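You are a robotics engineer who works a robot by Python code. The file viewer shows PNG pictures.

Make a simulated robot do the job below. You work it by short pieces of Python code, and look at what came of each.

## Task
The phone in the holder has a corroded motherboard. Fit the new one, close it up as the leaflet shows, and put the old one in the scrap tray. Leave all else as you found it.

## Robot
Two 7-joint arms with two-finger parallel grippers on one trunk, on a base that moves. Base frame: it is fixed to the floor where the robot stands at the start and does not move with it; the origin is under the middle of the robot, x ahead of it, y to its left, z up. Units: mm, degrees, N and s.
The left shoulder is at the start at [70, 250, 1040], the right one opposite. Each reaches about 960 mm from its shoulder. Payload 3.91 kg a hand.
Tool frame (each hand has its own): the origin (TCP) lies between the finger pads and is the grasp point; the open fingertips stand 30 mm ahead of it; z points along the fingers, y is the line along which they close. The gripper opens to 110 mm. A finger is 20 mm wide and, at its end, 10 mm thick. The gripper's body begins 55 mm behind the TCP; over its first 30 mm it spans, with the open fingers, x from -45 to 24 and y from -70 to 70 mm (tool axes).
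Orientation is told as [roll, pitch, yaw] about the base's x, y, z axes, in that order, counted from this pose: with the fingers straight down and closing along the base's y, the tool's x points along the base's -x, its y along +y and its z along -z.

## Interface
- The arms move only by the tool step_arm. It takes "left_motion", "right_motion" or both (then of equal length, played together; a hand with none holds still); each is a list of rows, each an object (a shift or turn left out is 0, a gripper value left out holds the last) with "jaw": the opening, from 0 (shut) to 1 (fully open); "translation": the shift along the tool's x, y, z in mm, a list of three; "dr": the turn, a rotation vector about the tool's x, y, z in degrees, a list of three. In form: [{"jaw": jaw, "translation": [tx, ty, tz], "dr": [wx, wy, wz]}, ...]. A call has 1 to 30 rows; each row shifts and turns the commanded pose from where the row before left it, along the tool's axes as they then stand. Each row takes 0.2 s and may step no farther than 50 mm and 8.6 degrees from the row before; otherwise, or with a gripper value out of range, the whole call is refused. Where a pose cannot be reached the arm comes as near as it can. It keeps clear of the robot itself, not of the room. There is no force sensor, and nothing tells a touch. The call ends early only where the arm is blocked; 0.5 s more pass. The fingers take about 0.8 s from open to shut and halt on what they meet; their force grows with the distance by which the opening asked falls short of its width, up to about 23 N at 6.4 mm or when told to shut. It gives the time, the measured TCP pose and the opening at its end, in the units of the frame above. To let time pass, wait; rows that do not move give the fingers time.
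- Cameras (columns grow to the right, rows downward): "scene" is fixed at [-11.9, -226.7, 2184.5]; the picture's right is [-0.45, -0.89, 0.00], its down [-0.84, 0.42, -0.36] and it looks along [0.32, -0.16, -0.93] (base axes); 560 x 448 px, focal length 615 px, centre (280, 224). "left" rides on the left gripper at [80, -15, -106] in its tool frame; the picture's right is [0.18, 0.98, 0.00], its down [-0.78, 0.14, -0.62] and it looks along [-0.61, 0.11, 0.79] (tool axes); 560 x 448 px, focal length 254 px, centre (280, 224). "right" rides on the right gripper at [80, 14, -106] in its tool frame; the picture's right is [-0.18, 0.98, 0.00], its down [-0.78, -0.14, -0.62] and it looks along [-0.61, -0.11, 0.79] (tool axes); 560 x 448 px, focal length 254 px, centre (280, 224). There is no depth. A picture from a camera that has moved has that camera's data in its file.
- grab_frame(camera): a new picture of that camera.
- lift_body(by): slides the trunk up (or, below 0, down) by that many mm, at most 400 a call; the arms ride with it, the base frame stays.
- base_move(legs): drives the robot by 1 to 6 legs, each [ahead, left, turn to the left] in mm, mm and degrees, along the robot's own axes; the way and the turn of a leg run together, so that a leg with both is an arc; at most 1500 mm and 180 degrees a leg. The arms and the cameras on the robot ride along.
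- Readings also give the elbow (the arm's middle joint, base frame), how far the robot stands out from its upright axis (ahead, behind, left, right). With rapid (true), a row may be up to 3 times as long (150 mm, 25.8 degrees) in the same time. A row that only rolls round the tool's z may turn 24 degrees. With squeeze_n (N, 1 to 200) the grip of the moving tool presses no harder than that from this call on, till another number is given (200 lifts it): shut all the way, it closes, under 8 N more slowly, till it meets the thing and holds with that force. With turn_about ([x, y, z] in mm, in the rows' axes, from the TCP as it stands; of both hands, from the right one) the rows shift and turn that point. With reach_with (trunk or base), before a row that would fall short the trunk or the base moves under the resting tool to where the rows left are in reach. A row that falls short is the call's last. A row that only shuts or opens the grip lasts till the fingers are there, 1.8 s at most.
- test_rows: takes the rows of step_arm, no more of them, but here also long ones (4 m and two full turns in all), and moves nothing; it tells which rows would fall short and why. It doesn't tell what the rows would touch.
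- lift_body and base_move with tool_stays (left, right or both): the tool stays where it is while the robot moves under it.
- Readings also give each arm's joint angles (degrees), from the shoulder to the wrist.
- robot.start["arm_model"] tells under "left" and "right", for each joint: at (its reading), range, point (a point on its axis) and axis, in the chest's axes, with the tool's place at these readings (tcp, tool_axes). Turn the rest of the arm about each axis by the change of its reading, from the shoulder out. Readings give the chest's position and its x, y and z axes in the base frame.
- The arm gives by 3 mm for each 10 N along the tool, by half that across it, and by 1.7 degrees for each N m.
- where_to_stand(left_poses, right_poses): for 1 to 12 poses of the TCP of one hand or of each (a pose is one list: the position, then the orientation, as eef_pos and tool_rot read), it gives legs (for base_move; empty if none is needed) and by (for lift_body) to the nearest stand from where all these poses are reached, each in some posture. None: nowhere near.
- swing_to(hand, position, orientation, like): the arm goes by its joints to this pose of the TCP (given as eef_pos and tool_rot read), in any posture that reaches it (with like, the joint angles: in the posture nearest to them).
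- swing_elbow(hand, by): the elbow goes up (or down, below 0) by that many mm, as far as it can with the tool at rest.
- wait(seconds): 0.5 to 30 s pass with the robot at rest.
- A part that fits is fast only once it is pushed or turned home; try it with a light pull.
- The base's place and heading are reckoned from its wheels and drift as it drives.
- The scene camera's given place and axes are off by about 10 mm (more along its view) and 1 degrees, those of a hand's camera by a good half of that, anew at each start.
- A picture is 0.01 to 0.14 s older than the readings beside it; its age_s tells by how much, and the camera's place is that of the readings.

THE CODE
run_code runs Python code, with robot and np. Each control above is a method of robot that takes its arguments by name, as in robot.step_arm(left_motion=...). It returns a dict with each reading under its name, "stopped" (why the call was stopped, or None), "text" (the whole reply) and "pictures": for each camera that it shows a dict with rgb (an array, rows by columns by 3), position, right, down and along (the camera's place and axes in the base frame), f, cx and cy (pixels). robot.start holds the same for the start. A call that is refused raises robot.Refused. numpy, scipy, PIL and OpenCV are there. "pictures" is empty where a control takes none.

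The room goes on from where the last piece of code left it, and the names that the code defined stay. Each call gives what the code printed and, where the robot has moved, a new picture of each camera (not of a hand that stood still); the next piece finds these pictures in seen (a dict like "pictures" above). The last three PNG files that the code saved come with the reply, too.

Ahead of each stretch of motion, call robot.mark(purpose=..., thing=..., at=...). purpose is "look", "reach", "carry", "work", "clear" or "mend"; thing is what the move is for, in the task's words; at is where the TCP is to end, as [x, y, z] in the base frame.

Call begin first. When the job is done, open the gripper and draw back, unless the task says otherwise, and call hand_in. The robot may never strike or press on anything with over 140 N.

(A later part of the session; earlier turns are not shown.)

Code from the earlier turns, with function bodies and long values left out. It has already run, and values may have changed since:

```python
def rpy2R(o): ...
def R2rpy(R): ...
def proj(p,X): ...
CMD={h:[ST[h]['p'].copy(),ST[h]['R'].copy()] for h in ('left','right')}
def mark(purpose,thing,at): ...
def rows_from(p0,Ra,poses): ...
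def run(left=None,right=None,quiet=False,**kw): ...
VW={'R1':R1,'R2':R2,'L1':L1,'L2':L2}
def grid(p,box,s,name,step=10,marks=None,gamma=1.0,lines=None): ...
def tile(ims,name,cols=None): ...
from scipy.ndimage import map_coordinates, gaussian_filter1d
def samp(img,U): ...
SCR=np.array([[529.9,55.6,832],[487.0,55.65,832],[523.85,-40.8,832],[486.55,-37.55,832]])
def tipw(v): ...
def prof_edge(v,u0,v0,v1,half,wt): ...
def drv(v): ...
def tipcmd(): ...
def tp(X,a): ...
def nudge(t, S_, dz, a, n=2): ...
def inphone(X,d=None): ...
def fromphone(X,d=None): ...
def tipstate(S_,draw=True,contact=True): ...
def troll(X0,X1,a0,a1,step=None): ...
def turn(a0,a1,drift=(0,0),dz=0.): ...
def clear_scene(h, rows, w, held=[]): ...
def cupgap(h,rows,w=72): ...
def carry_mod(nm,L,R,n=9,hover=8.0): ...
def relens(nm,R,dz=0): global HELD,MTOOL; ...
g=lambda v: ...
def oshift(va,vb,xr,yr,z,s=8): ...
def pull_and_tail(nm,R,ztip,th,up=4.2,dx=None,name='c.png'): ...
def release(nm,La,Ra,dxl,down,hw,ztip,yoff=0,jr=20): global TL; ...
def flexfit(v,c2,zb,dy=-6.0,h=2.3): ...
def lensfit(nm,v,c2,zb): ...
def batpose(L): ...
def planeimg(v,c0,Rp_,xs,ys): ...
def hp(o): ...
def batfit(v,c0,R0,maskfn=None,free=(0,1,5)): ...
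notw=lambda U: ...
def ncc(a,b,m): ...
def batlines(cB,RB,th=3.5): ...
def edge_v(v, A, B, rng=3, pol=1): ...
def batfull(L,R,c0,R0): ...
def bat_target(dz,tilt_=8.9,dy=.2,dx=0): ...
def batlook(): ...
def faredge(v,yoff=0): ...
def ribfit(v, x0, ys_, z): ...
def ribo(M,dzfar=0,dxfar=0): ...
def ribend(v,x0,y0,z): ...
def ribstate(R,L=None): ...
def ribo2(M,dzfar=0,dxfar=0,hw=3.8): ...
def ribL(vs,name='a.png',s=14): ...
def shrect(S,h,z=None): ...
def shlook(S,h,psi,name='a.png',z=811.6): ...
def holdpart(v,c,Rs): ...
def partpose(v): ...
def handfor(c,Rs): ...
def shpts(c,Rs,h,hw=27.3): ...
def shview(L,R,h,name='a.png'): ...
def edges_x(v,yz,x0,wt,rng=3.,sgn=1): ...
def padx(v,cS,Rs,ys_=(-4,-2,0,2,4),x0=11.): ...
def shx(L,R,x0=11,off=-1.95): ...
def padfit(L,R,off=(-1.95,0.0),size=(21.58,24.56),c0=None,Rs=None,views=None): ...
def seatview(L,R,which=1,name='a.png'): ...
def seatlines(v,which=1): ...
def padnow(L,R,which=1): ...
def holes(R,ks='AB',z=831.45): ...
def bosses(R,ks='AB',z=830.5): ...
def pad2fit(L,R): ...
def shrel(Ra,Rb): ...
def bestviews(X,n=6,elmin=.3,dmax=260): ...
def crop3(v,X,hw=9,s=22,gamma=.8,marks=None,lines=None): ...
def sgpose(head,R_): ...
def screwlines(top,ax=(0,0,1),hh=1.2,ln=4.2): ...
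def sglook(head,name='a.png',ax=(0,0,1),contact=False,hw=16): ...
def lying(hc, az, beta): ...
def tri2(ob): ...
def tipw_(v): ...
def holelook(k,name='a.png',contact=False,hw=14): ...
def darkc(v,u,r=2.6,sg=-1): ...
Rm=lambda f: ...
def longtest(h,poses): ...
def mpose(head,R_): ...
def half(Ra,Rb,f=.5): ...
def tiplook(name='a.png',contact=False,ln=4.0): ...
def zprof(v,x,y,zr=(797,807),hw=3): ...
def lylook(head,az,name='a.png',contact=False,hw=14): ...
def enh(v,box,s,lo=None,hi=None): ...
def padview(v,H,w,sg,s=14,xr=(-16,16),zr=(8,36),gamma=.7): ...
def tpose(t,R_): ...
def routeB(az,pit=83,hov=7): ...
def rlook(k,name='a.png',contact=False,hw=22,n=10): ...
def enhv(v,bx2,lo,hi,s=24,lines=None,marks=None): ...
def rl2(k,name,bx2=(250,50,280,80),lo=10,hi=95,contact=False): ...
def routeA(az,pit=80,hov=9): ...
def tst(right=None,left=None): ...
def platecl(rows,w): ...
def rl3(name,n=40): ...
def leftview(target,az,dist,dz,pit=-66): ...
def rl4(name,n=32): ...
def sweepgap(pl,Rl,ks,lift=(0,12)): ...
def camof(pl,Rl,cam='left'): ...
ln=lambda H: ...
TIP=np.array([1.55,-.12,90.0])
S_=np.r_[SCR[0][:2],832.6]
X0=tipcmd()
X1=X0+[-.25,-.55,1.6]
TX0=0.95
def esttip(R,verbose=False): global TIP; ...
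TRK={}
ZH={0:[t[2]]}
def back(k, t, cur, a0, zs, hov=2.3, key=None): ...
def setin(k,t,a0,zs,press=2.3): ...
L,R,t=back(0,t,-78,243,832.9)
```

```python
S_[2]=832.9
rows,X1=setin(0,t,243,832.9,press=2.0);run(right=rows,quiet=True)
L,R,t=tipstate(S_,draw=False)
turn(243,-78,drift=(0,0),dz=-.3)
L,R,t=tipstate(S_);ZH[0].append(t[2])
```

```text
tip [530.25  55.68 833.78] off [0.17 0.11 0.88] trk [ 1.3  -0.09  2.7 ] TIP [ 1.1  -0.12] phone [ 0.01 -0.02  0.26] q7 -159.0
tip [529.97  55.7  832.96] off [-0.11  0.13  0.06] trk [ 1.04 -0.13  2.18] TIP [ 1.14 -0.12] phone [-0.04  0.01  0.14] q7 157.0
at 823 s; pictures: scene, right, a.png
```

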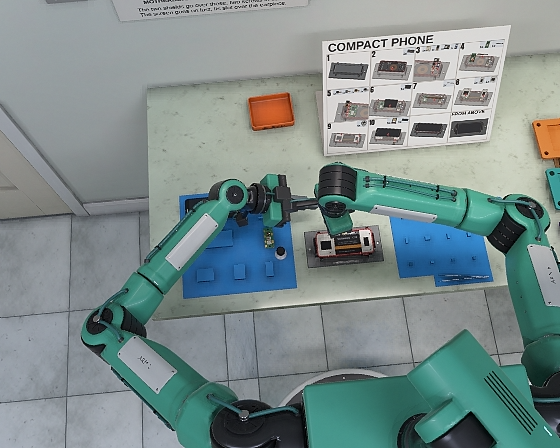

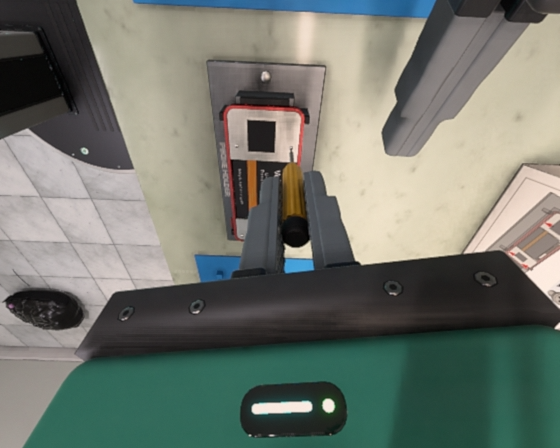

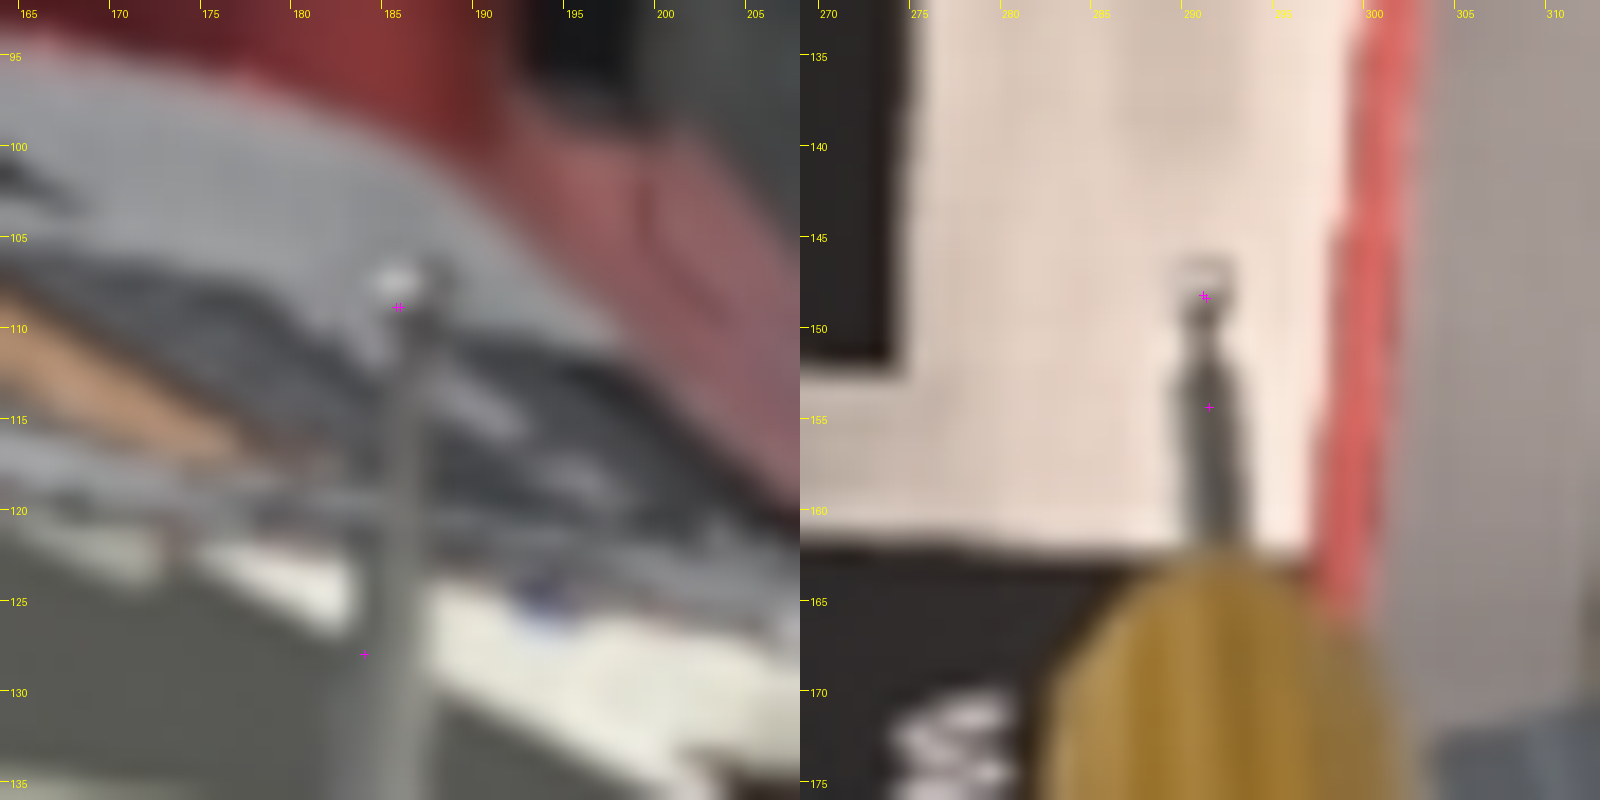

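```python
ksL=[k for k,v in VW.items() if v['cam']=='left' and k!='Ltmp'][-8:]
ims=[grid(VW[k],(166,96,202,176),9,None,step=10,gamma=.8) for k in ksL[1:]]
tile(ims,'b.png')
def drvz(L,R):
    # height of the driver's tip from the handle's lower edge in the left picture, relative to the phone
    ax=R['H'][1][:,2];t=tipw(R);ss=np.arange(18,44,.05)
    P=t[None]-ax[None]*ss[:,None];U=proj(L,P);U=U[:,None,:]+np.stack([np.arange(-1.5,1.6,.5)+.6,np.zeros(7)],-1)[None]
    pr=(samp(L['rgbf'],U)@np.array([1,0,-1],np.float32)).mean(1)/(samp(L['rgbf'],U).sum(-1).mean(1)+30)
    g_=gaussian_filter1d(pr,8,order=1);i=np.argmax(g_);w_=np.clip(g_-.5*g_[i],0,None)*(np.abs(ss-ss[i])<1.2)
    return t[2]+(w_@ss)/w_.sum()
for k in ksL[1:]:
    L_,R_=VW[k],VW['R'+k[1:]];print(k,round(drvz(L_,R_),2),tipw(R_)[2].round(2),L_['H'][0].round(2),len(L_['obs']))
```

```text
L454 866.46 835.72 [595.33 102.48 882.99] 8
L455 865.2 834.38 [594.95 102.48 883.29] 8
L456 865.13 833.53 [595.16 102.56 883.08] 8
L457 864.98 832.9 [594.86 102.49 883.18] 8
L458 865.65 834.52 [595.16 102.53 882.96] 8
L459 864.57 833.78 [595.05 102.65 883.19] 8
L460 864.47 832.96 [594.99 102.46 883.07] 8
at 823 s; pictures: none, as the robot has not moved
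```

```python
tile([grid(VW[k],(166,96,202,176),7,None,step=10,gamma=.8) for k in ksL[1:]],'c.png')
```

```text
at 823 s; pictures: c.png
```

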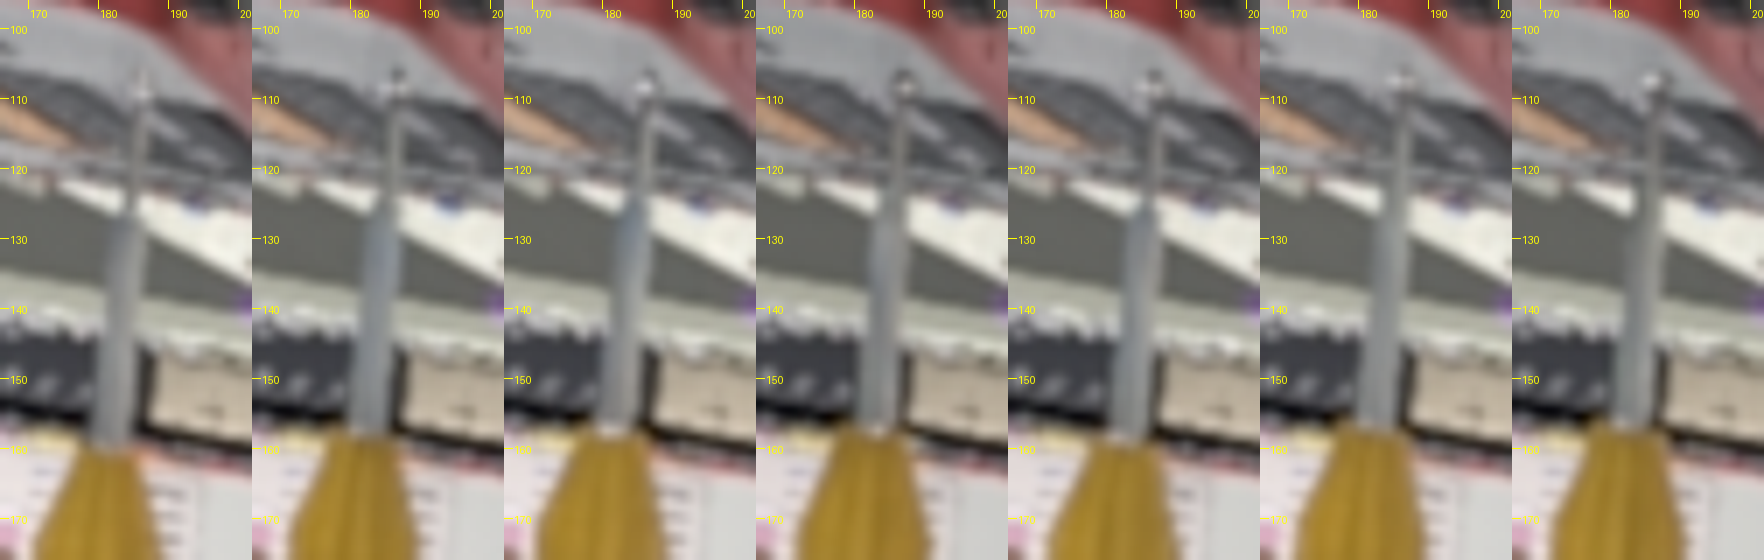

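```python
HZ={0:[865.2,864.98,864.47]}
def stroke(k,t,cur,zs,a0=243,a1=-78,press=2.8,hov=2.5):
    if abs(cur-a0)>1: L,R,t=back(k,t,cur,a0,zs,hov)
    S_=np.r_[SCR[k][:2],zs]
    if np.linalg.norm((t-S_)[:2])>.9:
        nudge(t,S_,1.8,a0);L,R,t=tipstate(S_,draw=False,contact=False)
    rows,X1=setin(k,t,a0,zs,press)
    run(right=rows+troll(X1,X1+[0,0,-.3],a0,a1),quiet=True)
    L,R,t=tipstate(S_);z=drvz(L,R);HZ.setdefault(k,[]).append(round(z,2));print('   handle z',HZ[k])
    return L,R,t
L,R,t=stroke(0,t,-78,833.5)
L,R,t=stroke(0,t,-78,833.2)
```

```text
tip [530.09  55.74 836.13] off [0.01 0.17 2.63] trk [ 1.35 -0.09 -0.04] TIP [ 1.24 -0.12] phone [0.15 0.01 0.25] q7 -159.0
tip [530.03  55.52 832.44] off [-0.05 -0.05 -1.06] trk [ 1.23 -0.19  2.  ] TIP [ 1.23 -0.12] phone [ 0.01 -0.01  0.14] q7 156.6
   handle z [865.2, 864.98, 864.47, np.float64(864.44)]
tip [530.15  55.57 834.88] off [0.07 0.   1.68] trk [ 1.37 -0.05 -0.87] TIP [ 1.28 -0.12] phone [0.05 0.02 0.25] q7 -159.3
tip [529.9   55.6  831.99] off [-0.18  0.03 -1.21] trk [ 1.18 -0.16  1.03] TIP [ 1.38 -0.12] phone [-0.03  0.02  0.17] q7 157.0
   handle z [865.2, 864.98, 864.47, np.float64(864.44), np.float64(864.1)]
at 839 s; pictures: scene, a.png
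```

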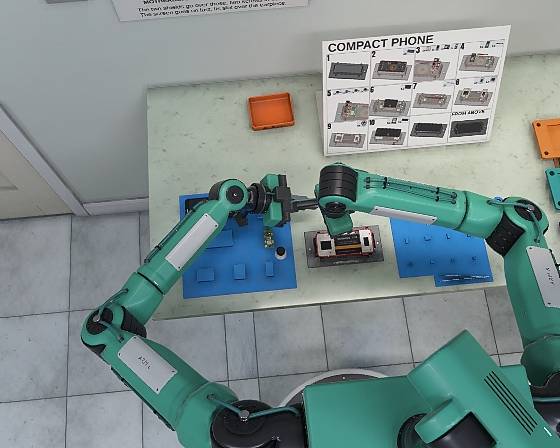

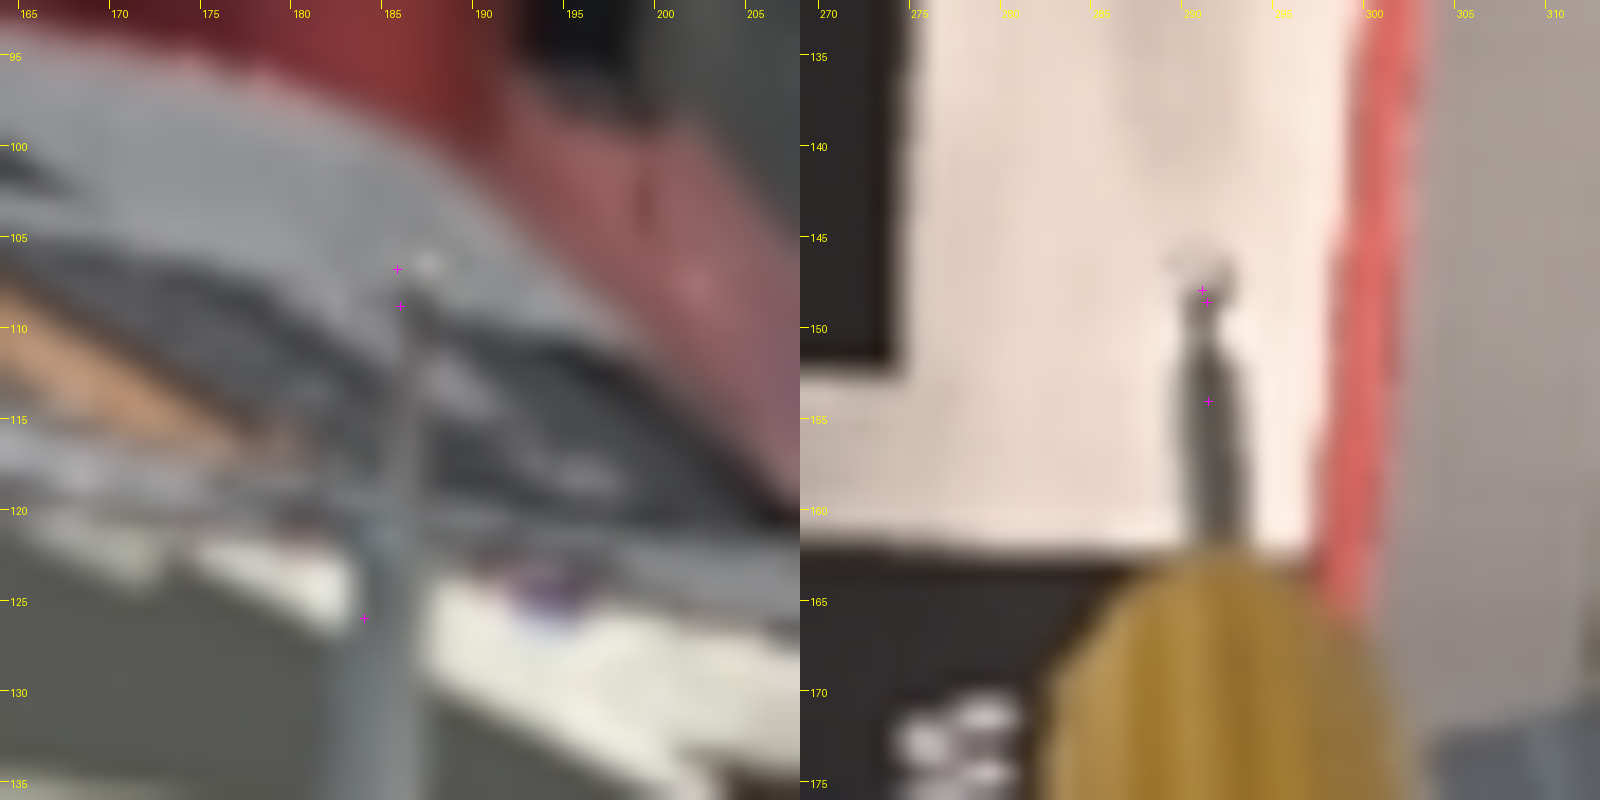

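```python
L,R,t=stroke(0,t,-78,832.9,press=3.2,hov=3.0)
```

```text
tip [531.09  55.33 834.9 ] off [ 1.01 -0.24  2.  ] trk [ 2.46 -0.22 -1.87] TIP [ 1.41 -0.12] phone [0.11 0.08 0.25] q7 -159.3
tip [529.67  55.62 835.38] off [-0.41  0.05  2.48] trk [ 1.93 -0.25 -1.19] TIP [ 1.38 -0.12] phone [-0.01 -0.02  0.25] q7 -159.0
tip [529.8   55.18 831.41] off [-0.28 -0.39 -1.49] trk [ 1.76 -0.26  0.82] TIP [ 0.96 -0.12] phone [0.09 0.01 0.09] q7 156.1
   handle z [865.2, 864.98, 864.47, np.float64(864.44), np.float64(864.1), np.float64(863.95)]
at 847 s; pictures: scene, a.png
```

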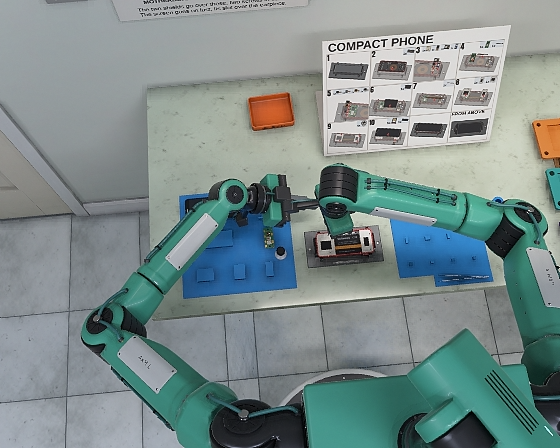

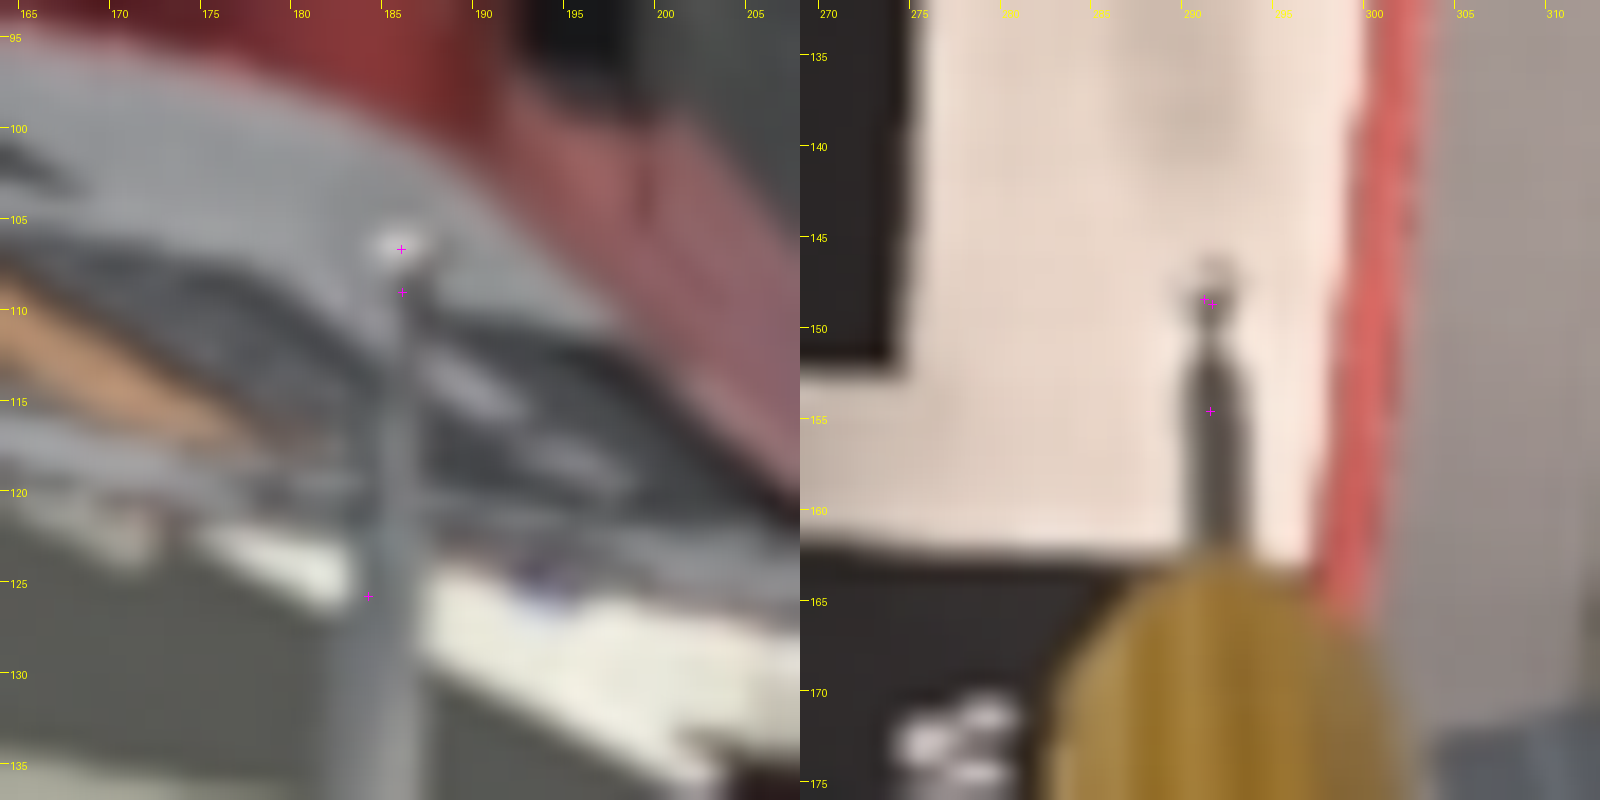

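```python
ksR=[k for k,v in VW.items() if v['cam']=='right' and 'H' in v and abs(R2rpy(v['H'][1])[2]+78)<3][-5:]
for k in ksR: print(k,{a:round(float(b),2) for a,b in drv(VW[k]).items()},VW[k]['w'],(VW[k]['tp']).round(2),np.round(R2rpy(VW[k]['tR']),2),np.round(R2rpy(VW[k]['H'][1]),2))
tile([grid(VW[k],(274,140,316,252),7,None,step=10,gamma=.8) for k in ksR],'b.png')
```

```text
R457 {'capfar': 247.54, 'capnear': 215.93, 'cone': 162.57, 'sh': 152.1, 'ushaft': 291.73} 12.8 [530.01  54.24 923.9 ] [  0.1  -0.1 -77.9] [  0.07  -0.06 -77.68]
R460 {'capfar': 247.51, 'capnear': 215.93, 'cone': 162.65, 'sh': 152.1, 'ushaft': 291.68} 12.8 [529.15  55.62 924.2 ] [  0.3  -0.3 -77.8] [  0.18  -0.36 -77.64]
R462 {'capfar': 247.51, 'capnear': 216.02, 'cone': 162.56, 'sh': 151.85, 'ushaft': 291.5} 12.8 [529.37  53.67 924.1 ] [  0.2  -0.3 -78. ] [  0.15  -0.2  -77.72]
R464 {'capfar': 247.49, 'capnear': 215.87, 'cone': 162.44, 'sh': 151.84, 'ushaft': 291.7} 12.8 [528.7   55.13 923.5 ] [  0.4  -0.3 -78.2] [  0.35  -0.27 -78.04]
R467 {'capfar': 247.51, 'capnear': 215.83, 'cone': 162.83, 'sh': 152.01, 'ushaft': 291.97} 12.8 [528.17  54.28 923.1 ] [  0.5  -0.1 -77.9] [  0.51  -0.13 -77.65]
at 847 s; pictures: b.png
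```

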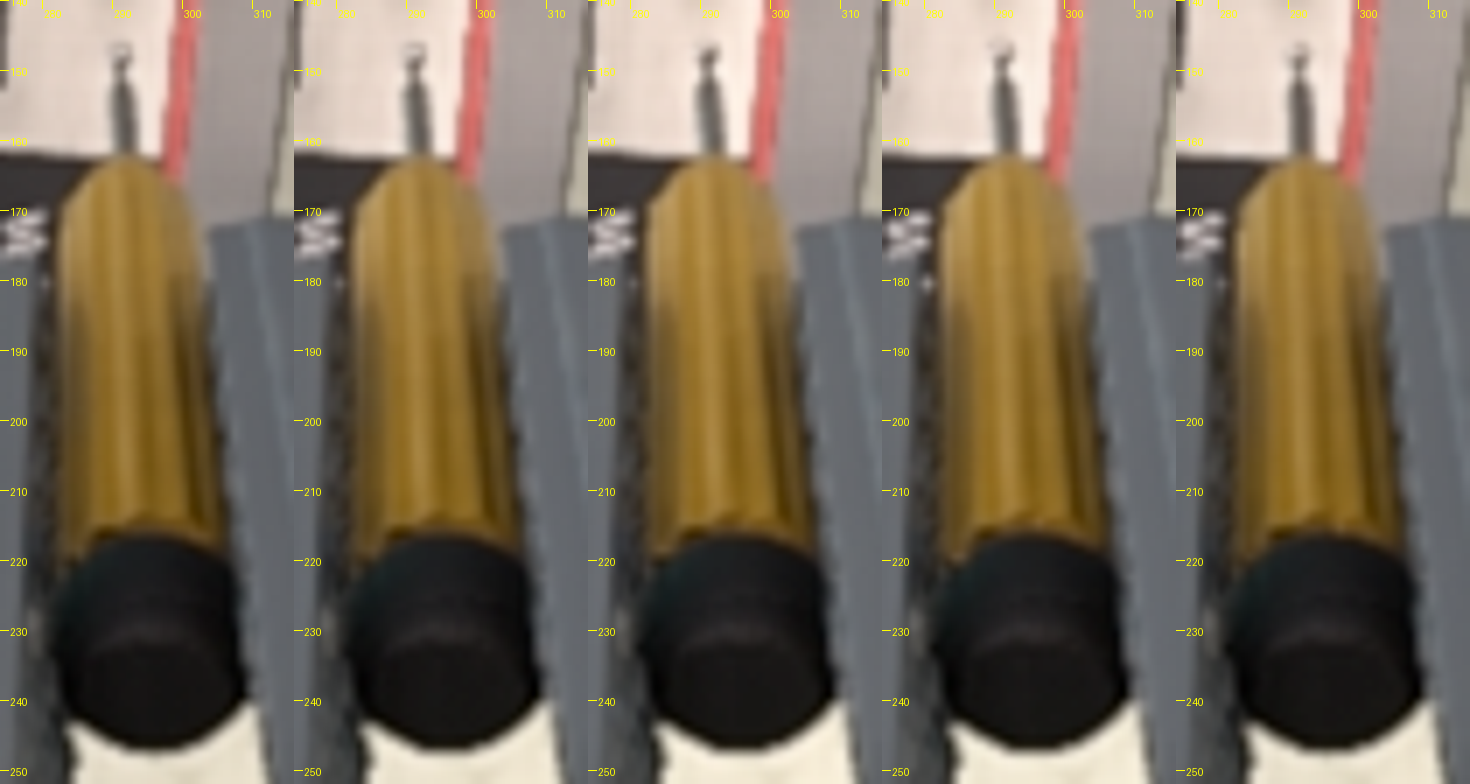

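```python
def stroke(k,t,cur,a0=243,a1=-78,press=2.9,hov=2.8,L=None,R=None):
    zs=ZE[k]
    if abs(cur-a0)>1: L,R,t=back(k,t,cur,a0,zs,hov)
    dz=drvz(L,R)-HZ[k][-1];zs=t[2]-dz;ZE[k]=zs-.28;print('   hover %.2f'%dz)
    S_=np.r_[SCR[k][:2],zs]
    if np.linalg.norm((t-S_)[:2])>1.2:
        nudge(t,S_,1.8,a0);L,R,t=tipstate(S_,draw=False,contact=False)
    rows,X1=setin(k,t,a0,zs,press)
    run(right=rows+troll(X1,X1+[0,0,-.3],a0,a1),quiet=True)
    L,R,t=tipstate(S_);z=drvz(L,R);HZ[k].append(round(float(z),2));print('   handle z',HZ[k])
    return L,R,t
ZE={0:832.9};HZ[0]=[float(x) for x in HZ[0]]
L,R,t=stroke(0,t,-78)
```

```text
tip [528.54  55.72 835.68] off [-1.54  0.15  2.78] trk [ 0.91 -0.14 -1.89] TIP [ 1.05 -0.12] phone [ 0.21 -0.03  0.24] q7 -159.1
   hover 2.60
tip [529.91  55.58 834.87] off [-0.17  0.01  1.79] trk [ 0.52 -0.12 -1.9 ] TIP [ 1.02 -0.12] phone [-0.01 -0.04  0.25] q7 -159.2
tip [529.97  55.6  832.04] off [-0.11  0.03 -1.04] trk [ 0.6  -0.19  0.26] TIP [ 1.15 -0.12] phone [0.07 0.02 0.13] q7 155.7
   handle z [865.2, 864.98, 864.47, 864.44, 864.1, 863.95, 863.88]
at 855 s; pictures: scene, a.png
```

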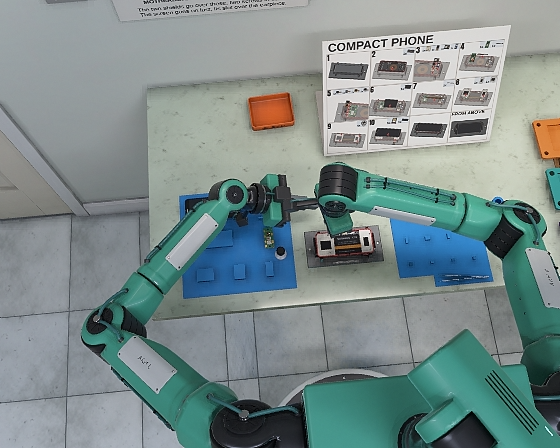

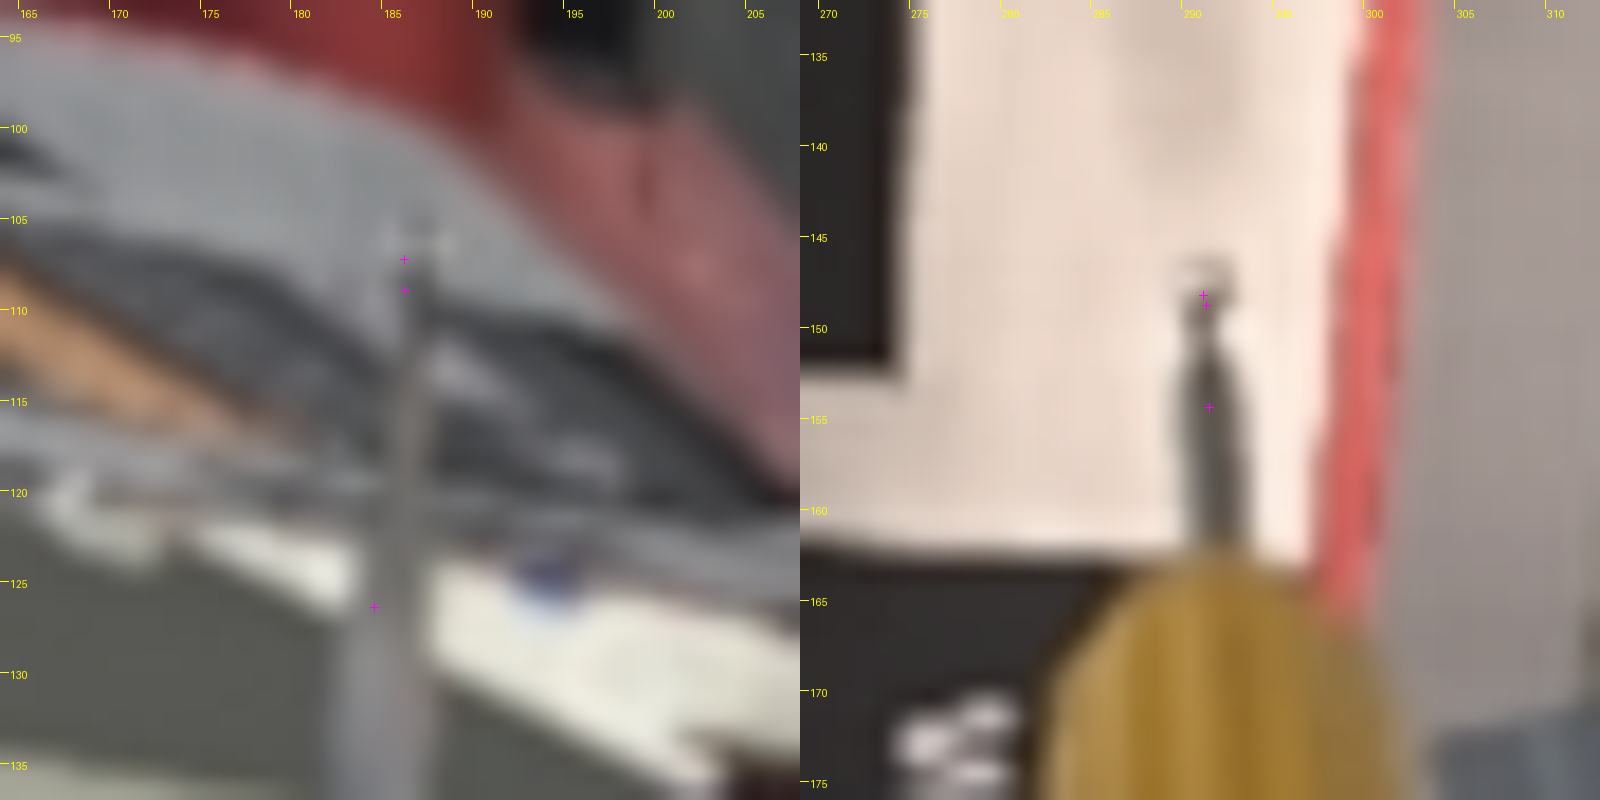

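```python
def goto(k,cur,a0,trk,zs=834.3,hov=2.6,ztr=840.):
    X0=tipcmd();Xh=fromphone(np.r_[SCR[k][:2],zs])+[0,0,hov]-trk
    up=np.r_[X0[:2],ztr-trk[2]];rows=[tp(X0+(up-X0)*.45,cur),tp(up,cur)]
    d_=(Xh-up)*[1,1,0];D=np.linalg.norm(d_);slow=min(D,12.);nf=max(2,int(np.ceil((D-slow)/16)))
    wts=np.ones(nf);wts[0]=wts[-1]=.7;cw=np.cumsum(wts)/wts.sum();a=cur
    for c_ in cw:
        a+=8.3*np.sign(a0-cur);rows.append(tp(up+d_*(D-slow)/D*c_,a))
    Xm=up+d_*(D-slow)/D
    rows+=troll(Xm,Xh,a,a0,step=21.5)
    return rows
trk0=TRK[(0,243)].copy();print(trk0)
rows=goto(1,-78,243,trk0+[-.3,0,0]);print(len(rows))
rw=rows_from(*CMD['right'],rows);print([(round(float(np.linalg.norm(r['translation'])),1),round(r['dr'][2])) for r in rw])
mark('work','screw B',np.r_[SCR[1][:2],923.])
run(right=rows,quiet=True)
S_=np.r_[SCR[1][:2],834.3];L,R,t=tipstate(S_,contact=False);TRK[(1,243)]=tipw(R)-tipcmd();print(drvz(L,R))
```

```text
[ 0.91 -0.14 -1.89]
19
[(4.5, 0), (5.6, 0), (15.2, -8), (15.3, -8), (0.6, -20), (0.8, -20), (0.9, -20), (1.0, -20), (1.1, -20), (1.2, -20), (1.2, -20), (1.2, -20), (1.2, -20), (1.1, -20), (1.0, -20), (0.9, -20), (0.8, -20), (0.7, -20), (0.5, -20)]
tip [487.44  55.48 837.21] off [ 0.26 -0.14  2.91] trk [ 0.68 -0.66 -1.58] TIP [ 1.51 -0.12] phone [ 0.07 -0.02  0.16] q7 -152.3
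868.500944144604
at 860 s; pictures: scene, right, a.png
```

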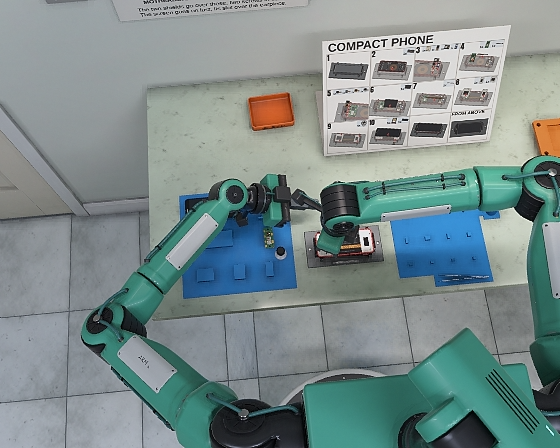

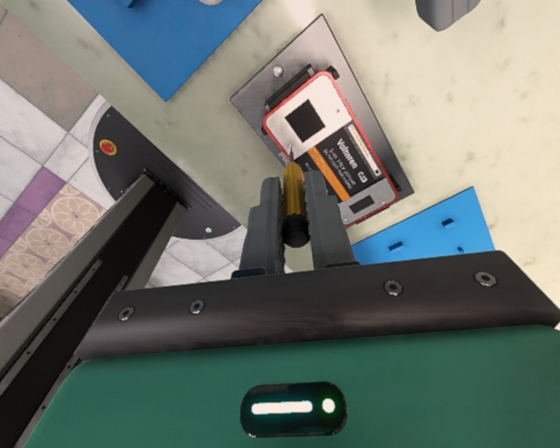

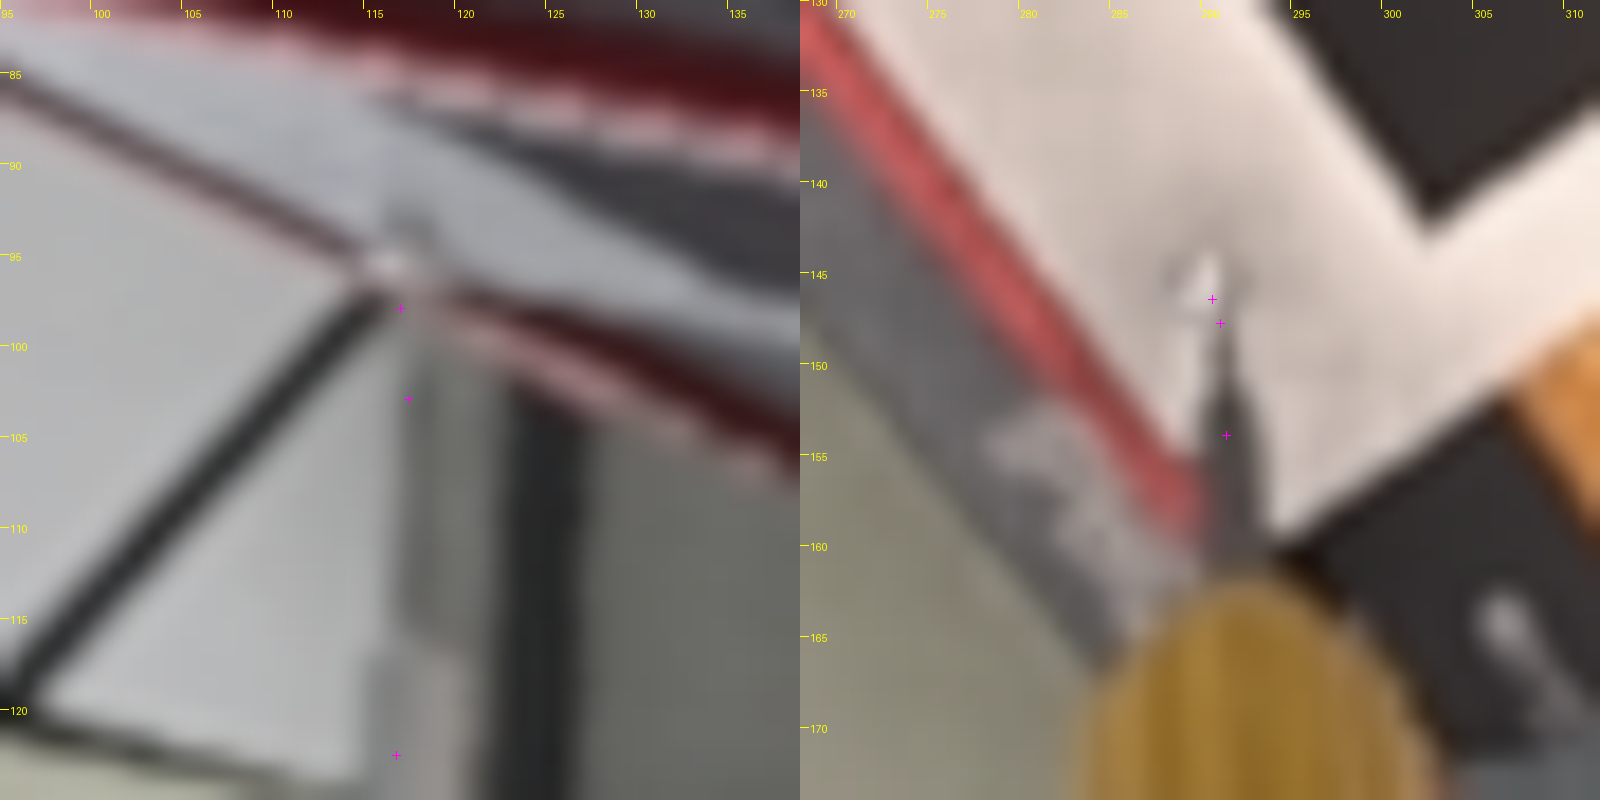

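```python
TXS=[]
def esttip(R,verbose=False):
    global TIP
    c0=162.82-(TIP[0]-TX0)*1.34*70/102
    cone=prof_edge(R,292.3,c0-4,c0+4.5,1.5,[1,0,-1]);x=-(cone-162.82)/1.34*102/70+TX0
    TXS.append(x);TIP=np.array([np.median(TXS[-5:]),-.12,90.0]);return TIP
TXS=[1.1,1.1,1.1,1.1];TIP=np.array([1.1,-.12,90.]);t=inphone(tipw(R));print(t-S_)
HZ[1]=[865.2];ZE[1]=834.0
L,R,t=stroke(1,t,243,a1=-74,press=2.2,L=L,R=R)
```

```text
[ 0.07 -0.51  2.91]
   hover 3.32
tip [487.16  56.16 834.24] off [-0.02  0.54  0.35] trk [ 0.76 -0.1   1.27] TIP [ 1.1  -0.12] phone [0.17 0.   0.16] q7 158.7
   handle z [865.2, 865.43]
at 864 s; pictures: scene, right, a.png
```

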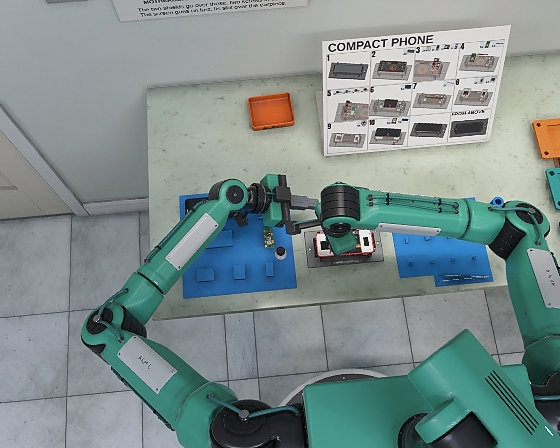

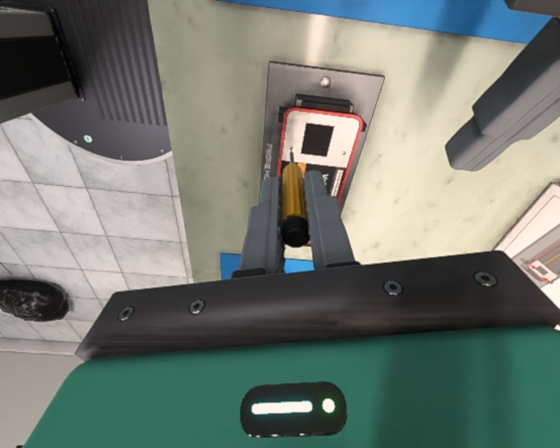

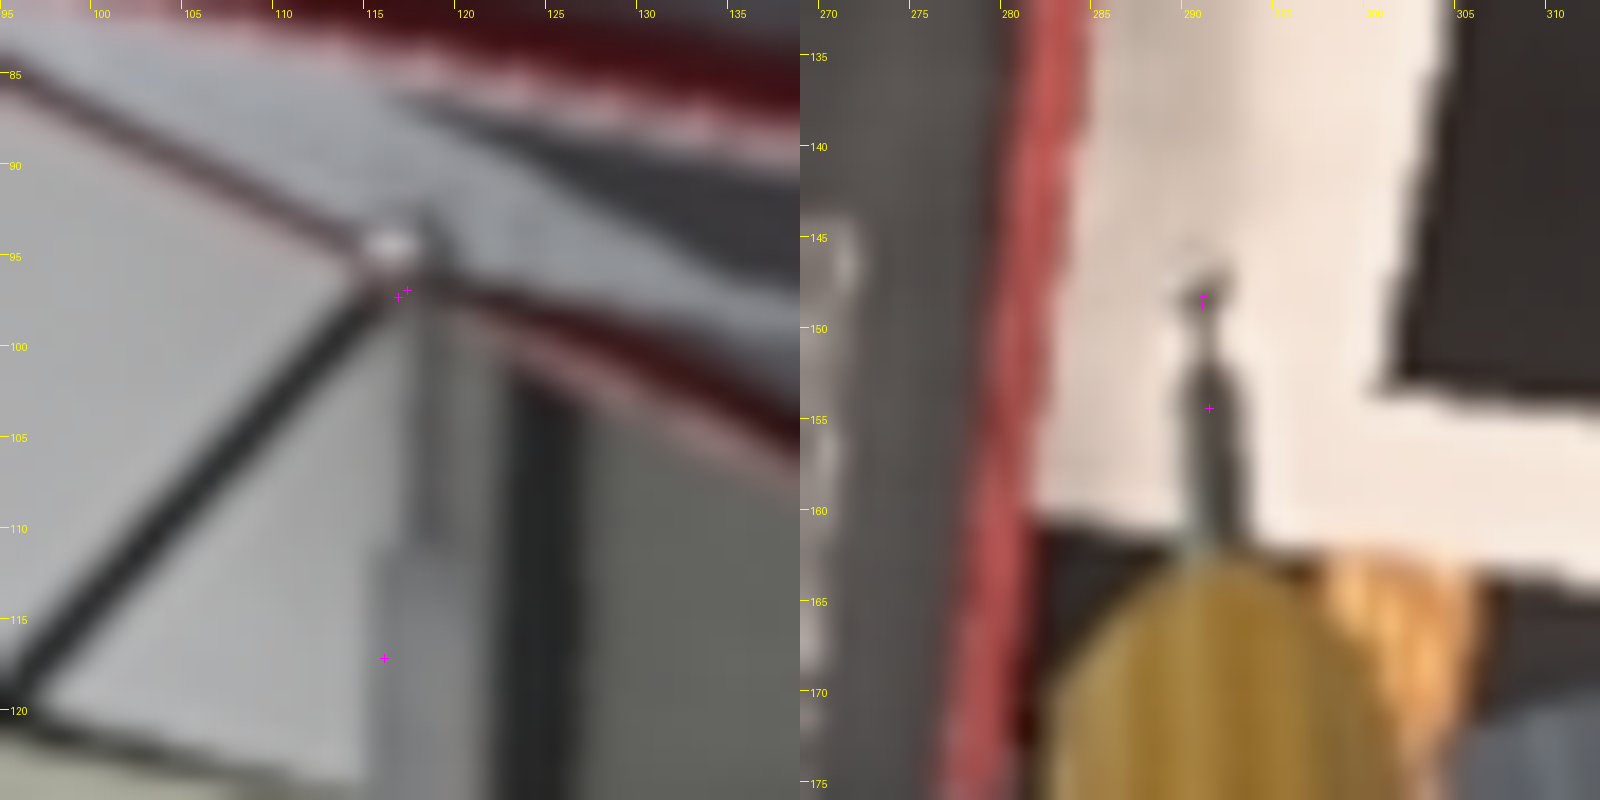

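```python
L,R,t=stroke(1,t,-74,a1=-74,press=2.6)
L,R,t=stroke(1,t,-74,a1=-74,press=2.6)
```

```text
tip [487.11  55.8  836.51] off [-0.07  0.18  2.9 ] trk [ 0.61 -0.36 -1.48] TIP [ 1.1  -0.12] phone [0.16 0.12 0.14] q7 -152.4
   hover 2.07
tip [487.06  56.   832.91] off [-0.12  0.38 -1.53] trk [ 0.69 -0.09 -0.11] TIP [ 1.09 -0.12] phone [ 0.35 -0.01  0.12] q7 159.7
   handle z [865.2, 865.43, 864.61]
tip [487.36  56.35 836.34] off [0.18 0.73 2.18] trk [ 0.74  0.5  -2.1 ] TIP [ 1.09 -0.12] phone [0.29 0.12 0.1 ] q7 -152.6
   hover 2.78
tip [486.93  55.99 832.9 ] off [-0.25  0.37 -0.66] trk [0.52 0.9  0.14] TIP [ 0.95 -0.12] phone [0.37 0.02 0.12] q7 159.1
   handle z [865.2, 865.43, 864.61, 864.25]
at 879 s; pictures: scene, a.png
```

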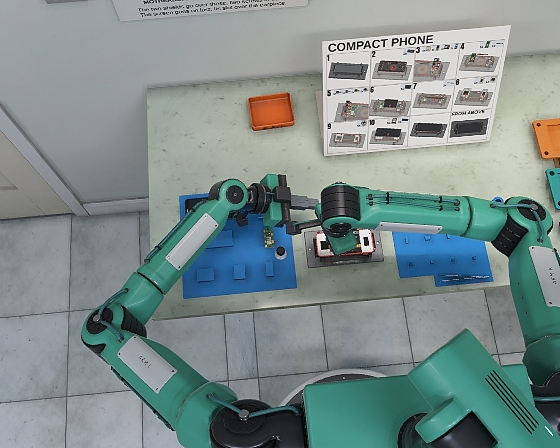

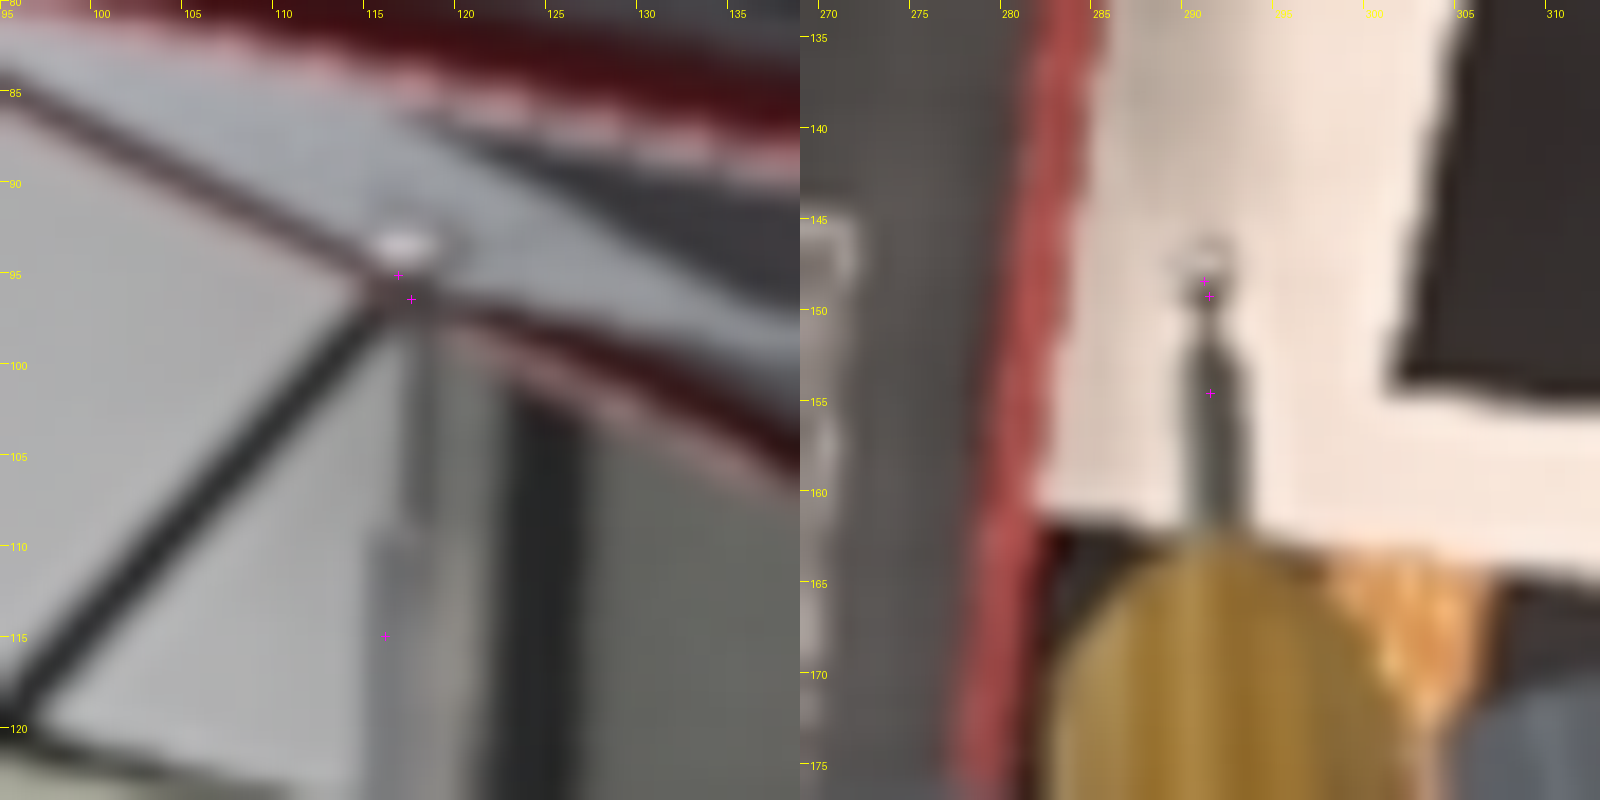

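```python
L,R,t=stroke(1,t,-74,a1=-74,press=2.9)
L,R,t=stroke(1,t,-74,a1=-74,press=3.0)
```

```text
tip [487.02  54.97 835.4 ] off [-0.16 -0.65  2.12] trk [ 0.31 -0.37 -2.78] TIP [ 1.09 -0.12] phone [ 0.2  -0.06  0.18] q7 -152.5
   hover 2.39
tip [487.11  55.95 832.1 ] off [-0.07  0.33 -0.91] trk [ 0.38  0.04 -0.49] TIP [ 1.09 -0.12] phone [0.33 0.01 0.16] q7 159.2
   handle z [865.2, 865.43, 864.61, 864.25, 863.97]
tip [487.07  56.38 835.24] off [-0.11  0.76  2.51] trk [ 0.14  0.44 -3.07] TIP [ 1.24 -0.12] phone [0.32 0.19 0.13] q7 -152.4
   hover 2.33
tip [487.1   56.08 832.46] off [-0.08  0.46 -0.45] trk [ 0.16  0.76 -0.22] TIP [ 1.21 -0.12] phone [0.41 0.01 0.1 ] q7 158.8
   handle z [865.2, 865.43, 864.61, 864.25, 863.97, 863.99]
at 895 s; pictures: scene, a.png
```

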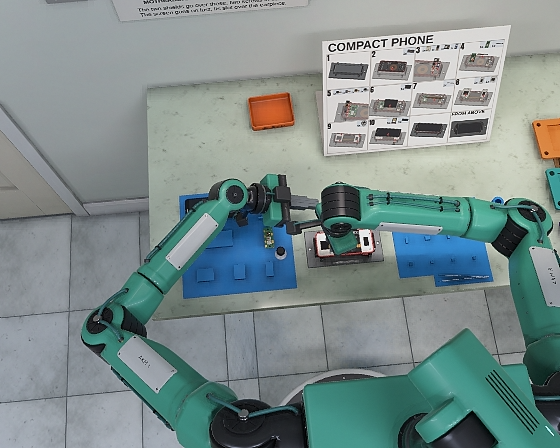

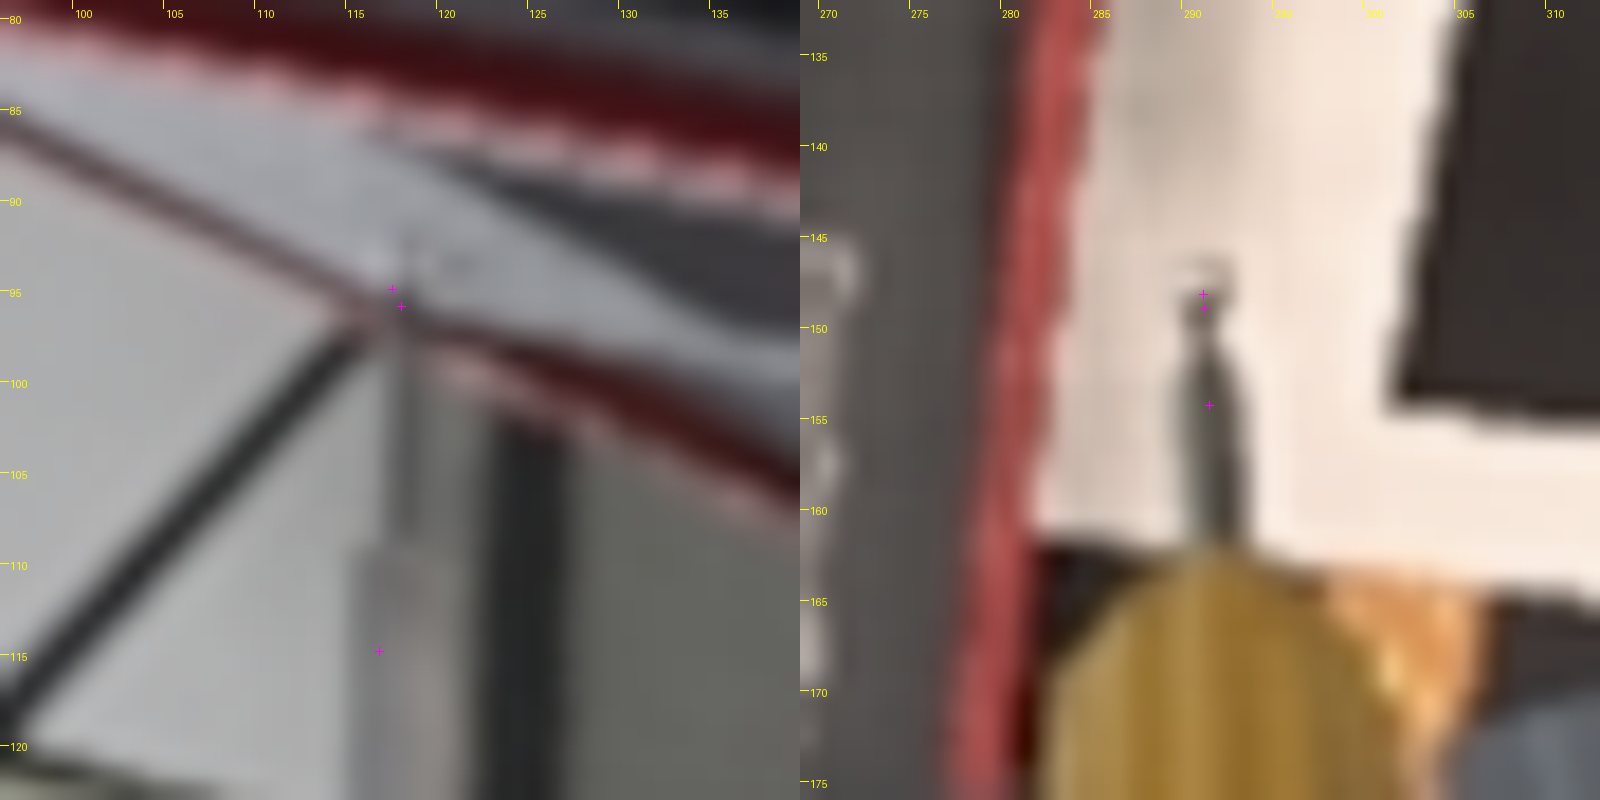

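```python
for cx_,cy_,cz,pit,yaw in ((572,136,858,-64,-90),(575,138,856,-64,-100),(565,140,858,-62,-100),(585,135,852,-66,-105),(560,142,860,-64,-95)):
    R_=rpy2R([0,pit,yaw]);pl=np.array([cx_,cy_,cz])-R_@[80,-15,-106];v=camof(pl,R_)
    print(cx_,cy_,cz,pit,yaw,round(sweepgap(pl,R_,(2,3),(0,))),proj(v,np.c_[SCR[:,:2],np.full(4,832)]).round().tolist(),((SCR-v['position'])@v['along']).round(),clear_scene('left',[(pl,R_)],0),cupgap('left',[(pl,R_,1)]))
```

```text
572 136 858 -64 -90 20 [[120.0, 36.0], [-48.0, -1.0], [190.0, 107.0], [128.0, 94.0]] [ 73.  68. 166. 159.] [(52, 31)] [42.3]
575 138 856 -64 -100 19 [[173.0, 65.0], [51.0, 45.0], [235.0, 121.0], [182.0, 111.0]] [ 83.  85. 177. 176.] [(50, 29)] [47.2]
565 140 858 -62 -100 18 [[205.0, 77.0], [85.0, 58.0], [248.0, 131.0], [196.0, 121.0]] [ 85.  88. 181. 180.] [(22, 31)] [37.5]
585 135 852 -66 -105 16 [[166.0, 67.0], [57.0, 52.0], [244.0, 119.0], [192.0, 110.0]] [ 84.  90. 177. 179.] [(43, 25)] [58.2]
560 142 860 -64 -95 18 [[198.0, 56.0], [65.0, 31.0], [235.0, 115.0], [179.0, 104.0]] [ 83.  81. 177. 173.] [(40, 33)] [32.0]
at 895 s; pictures: none, as the robot has not moved
```

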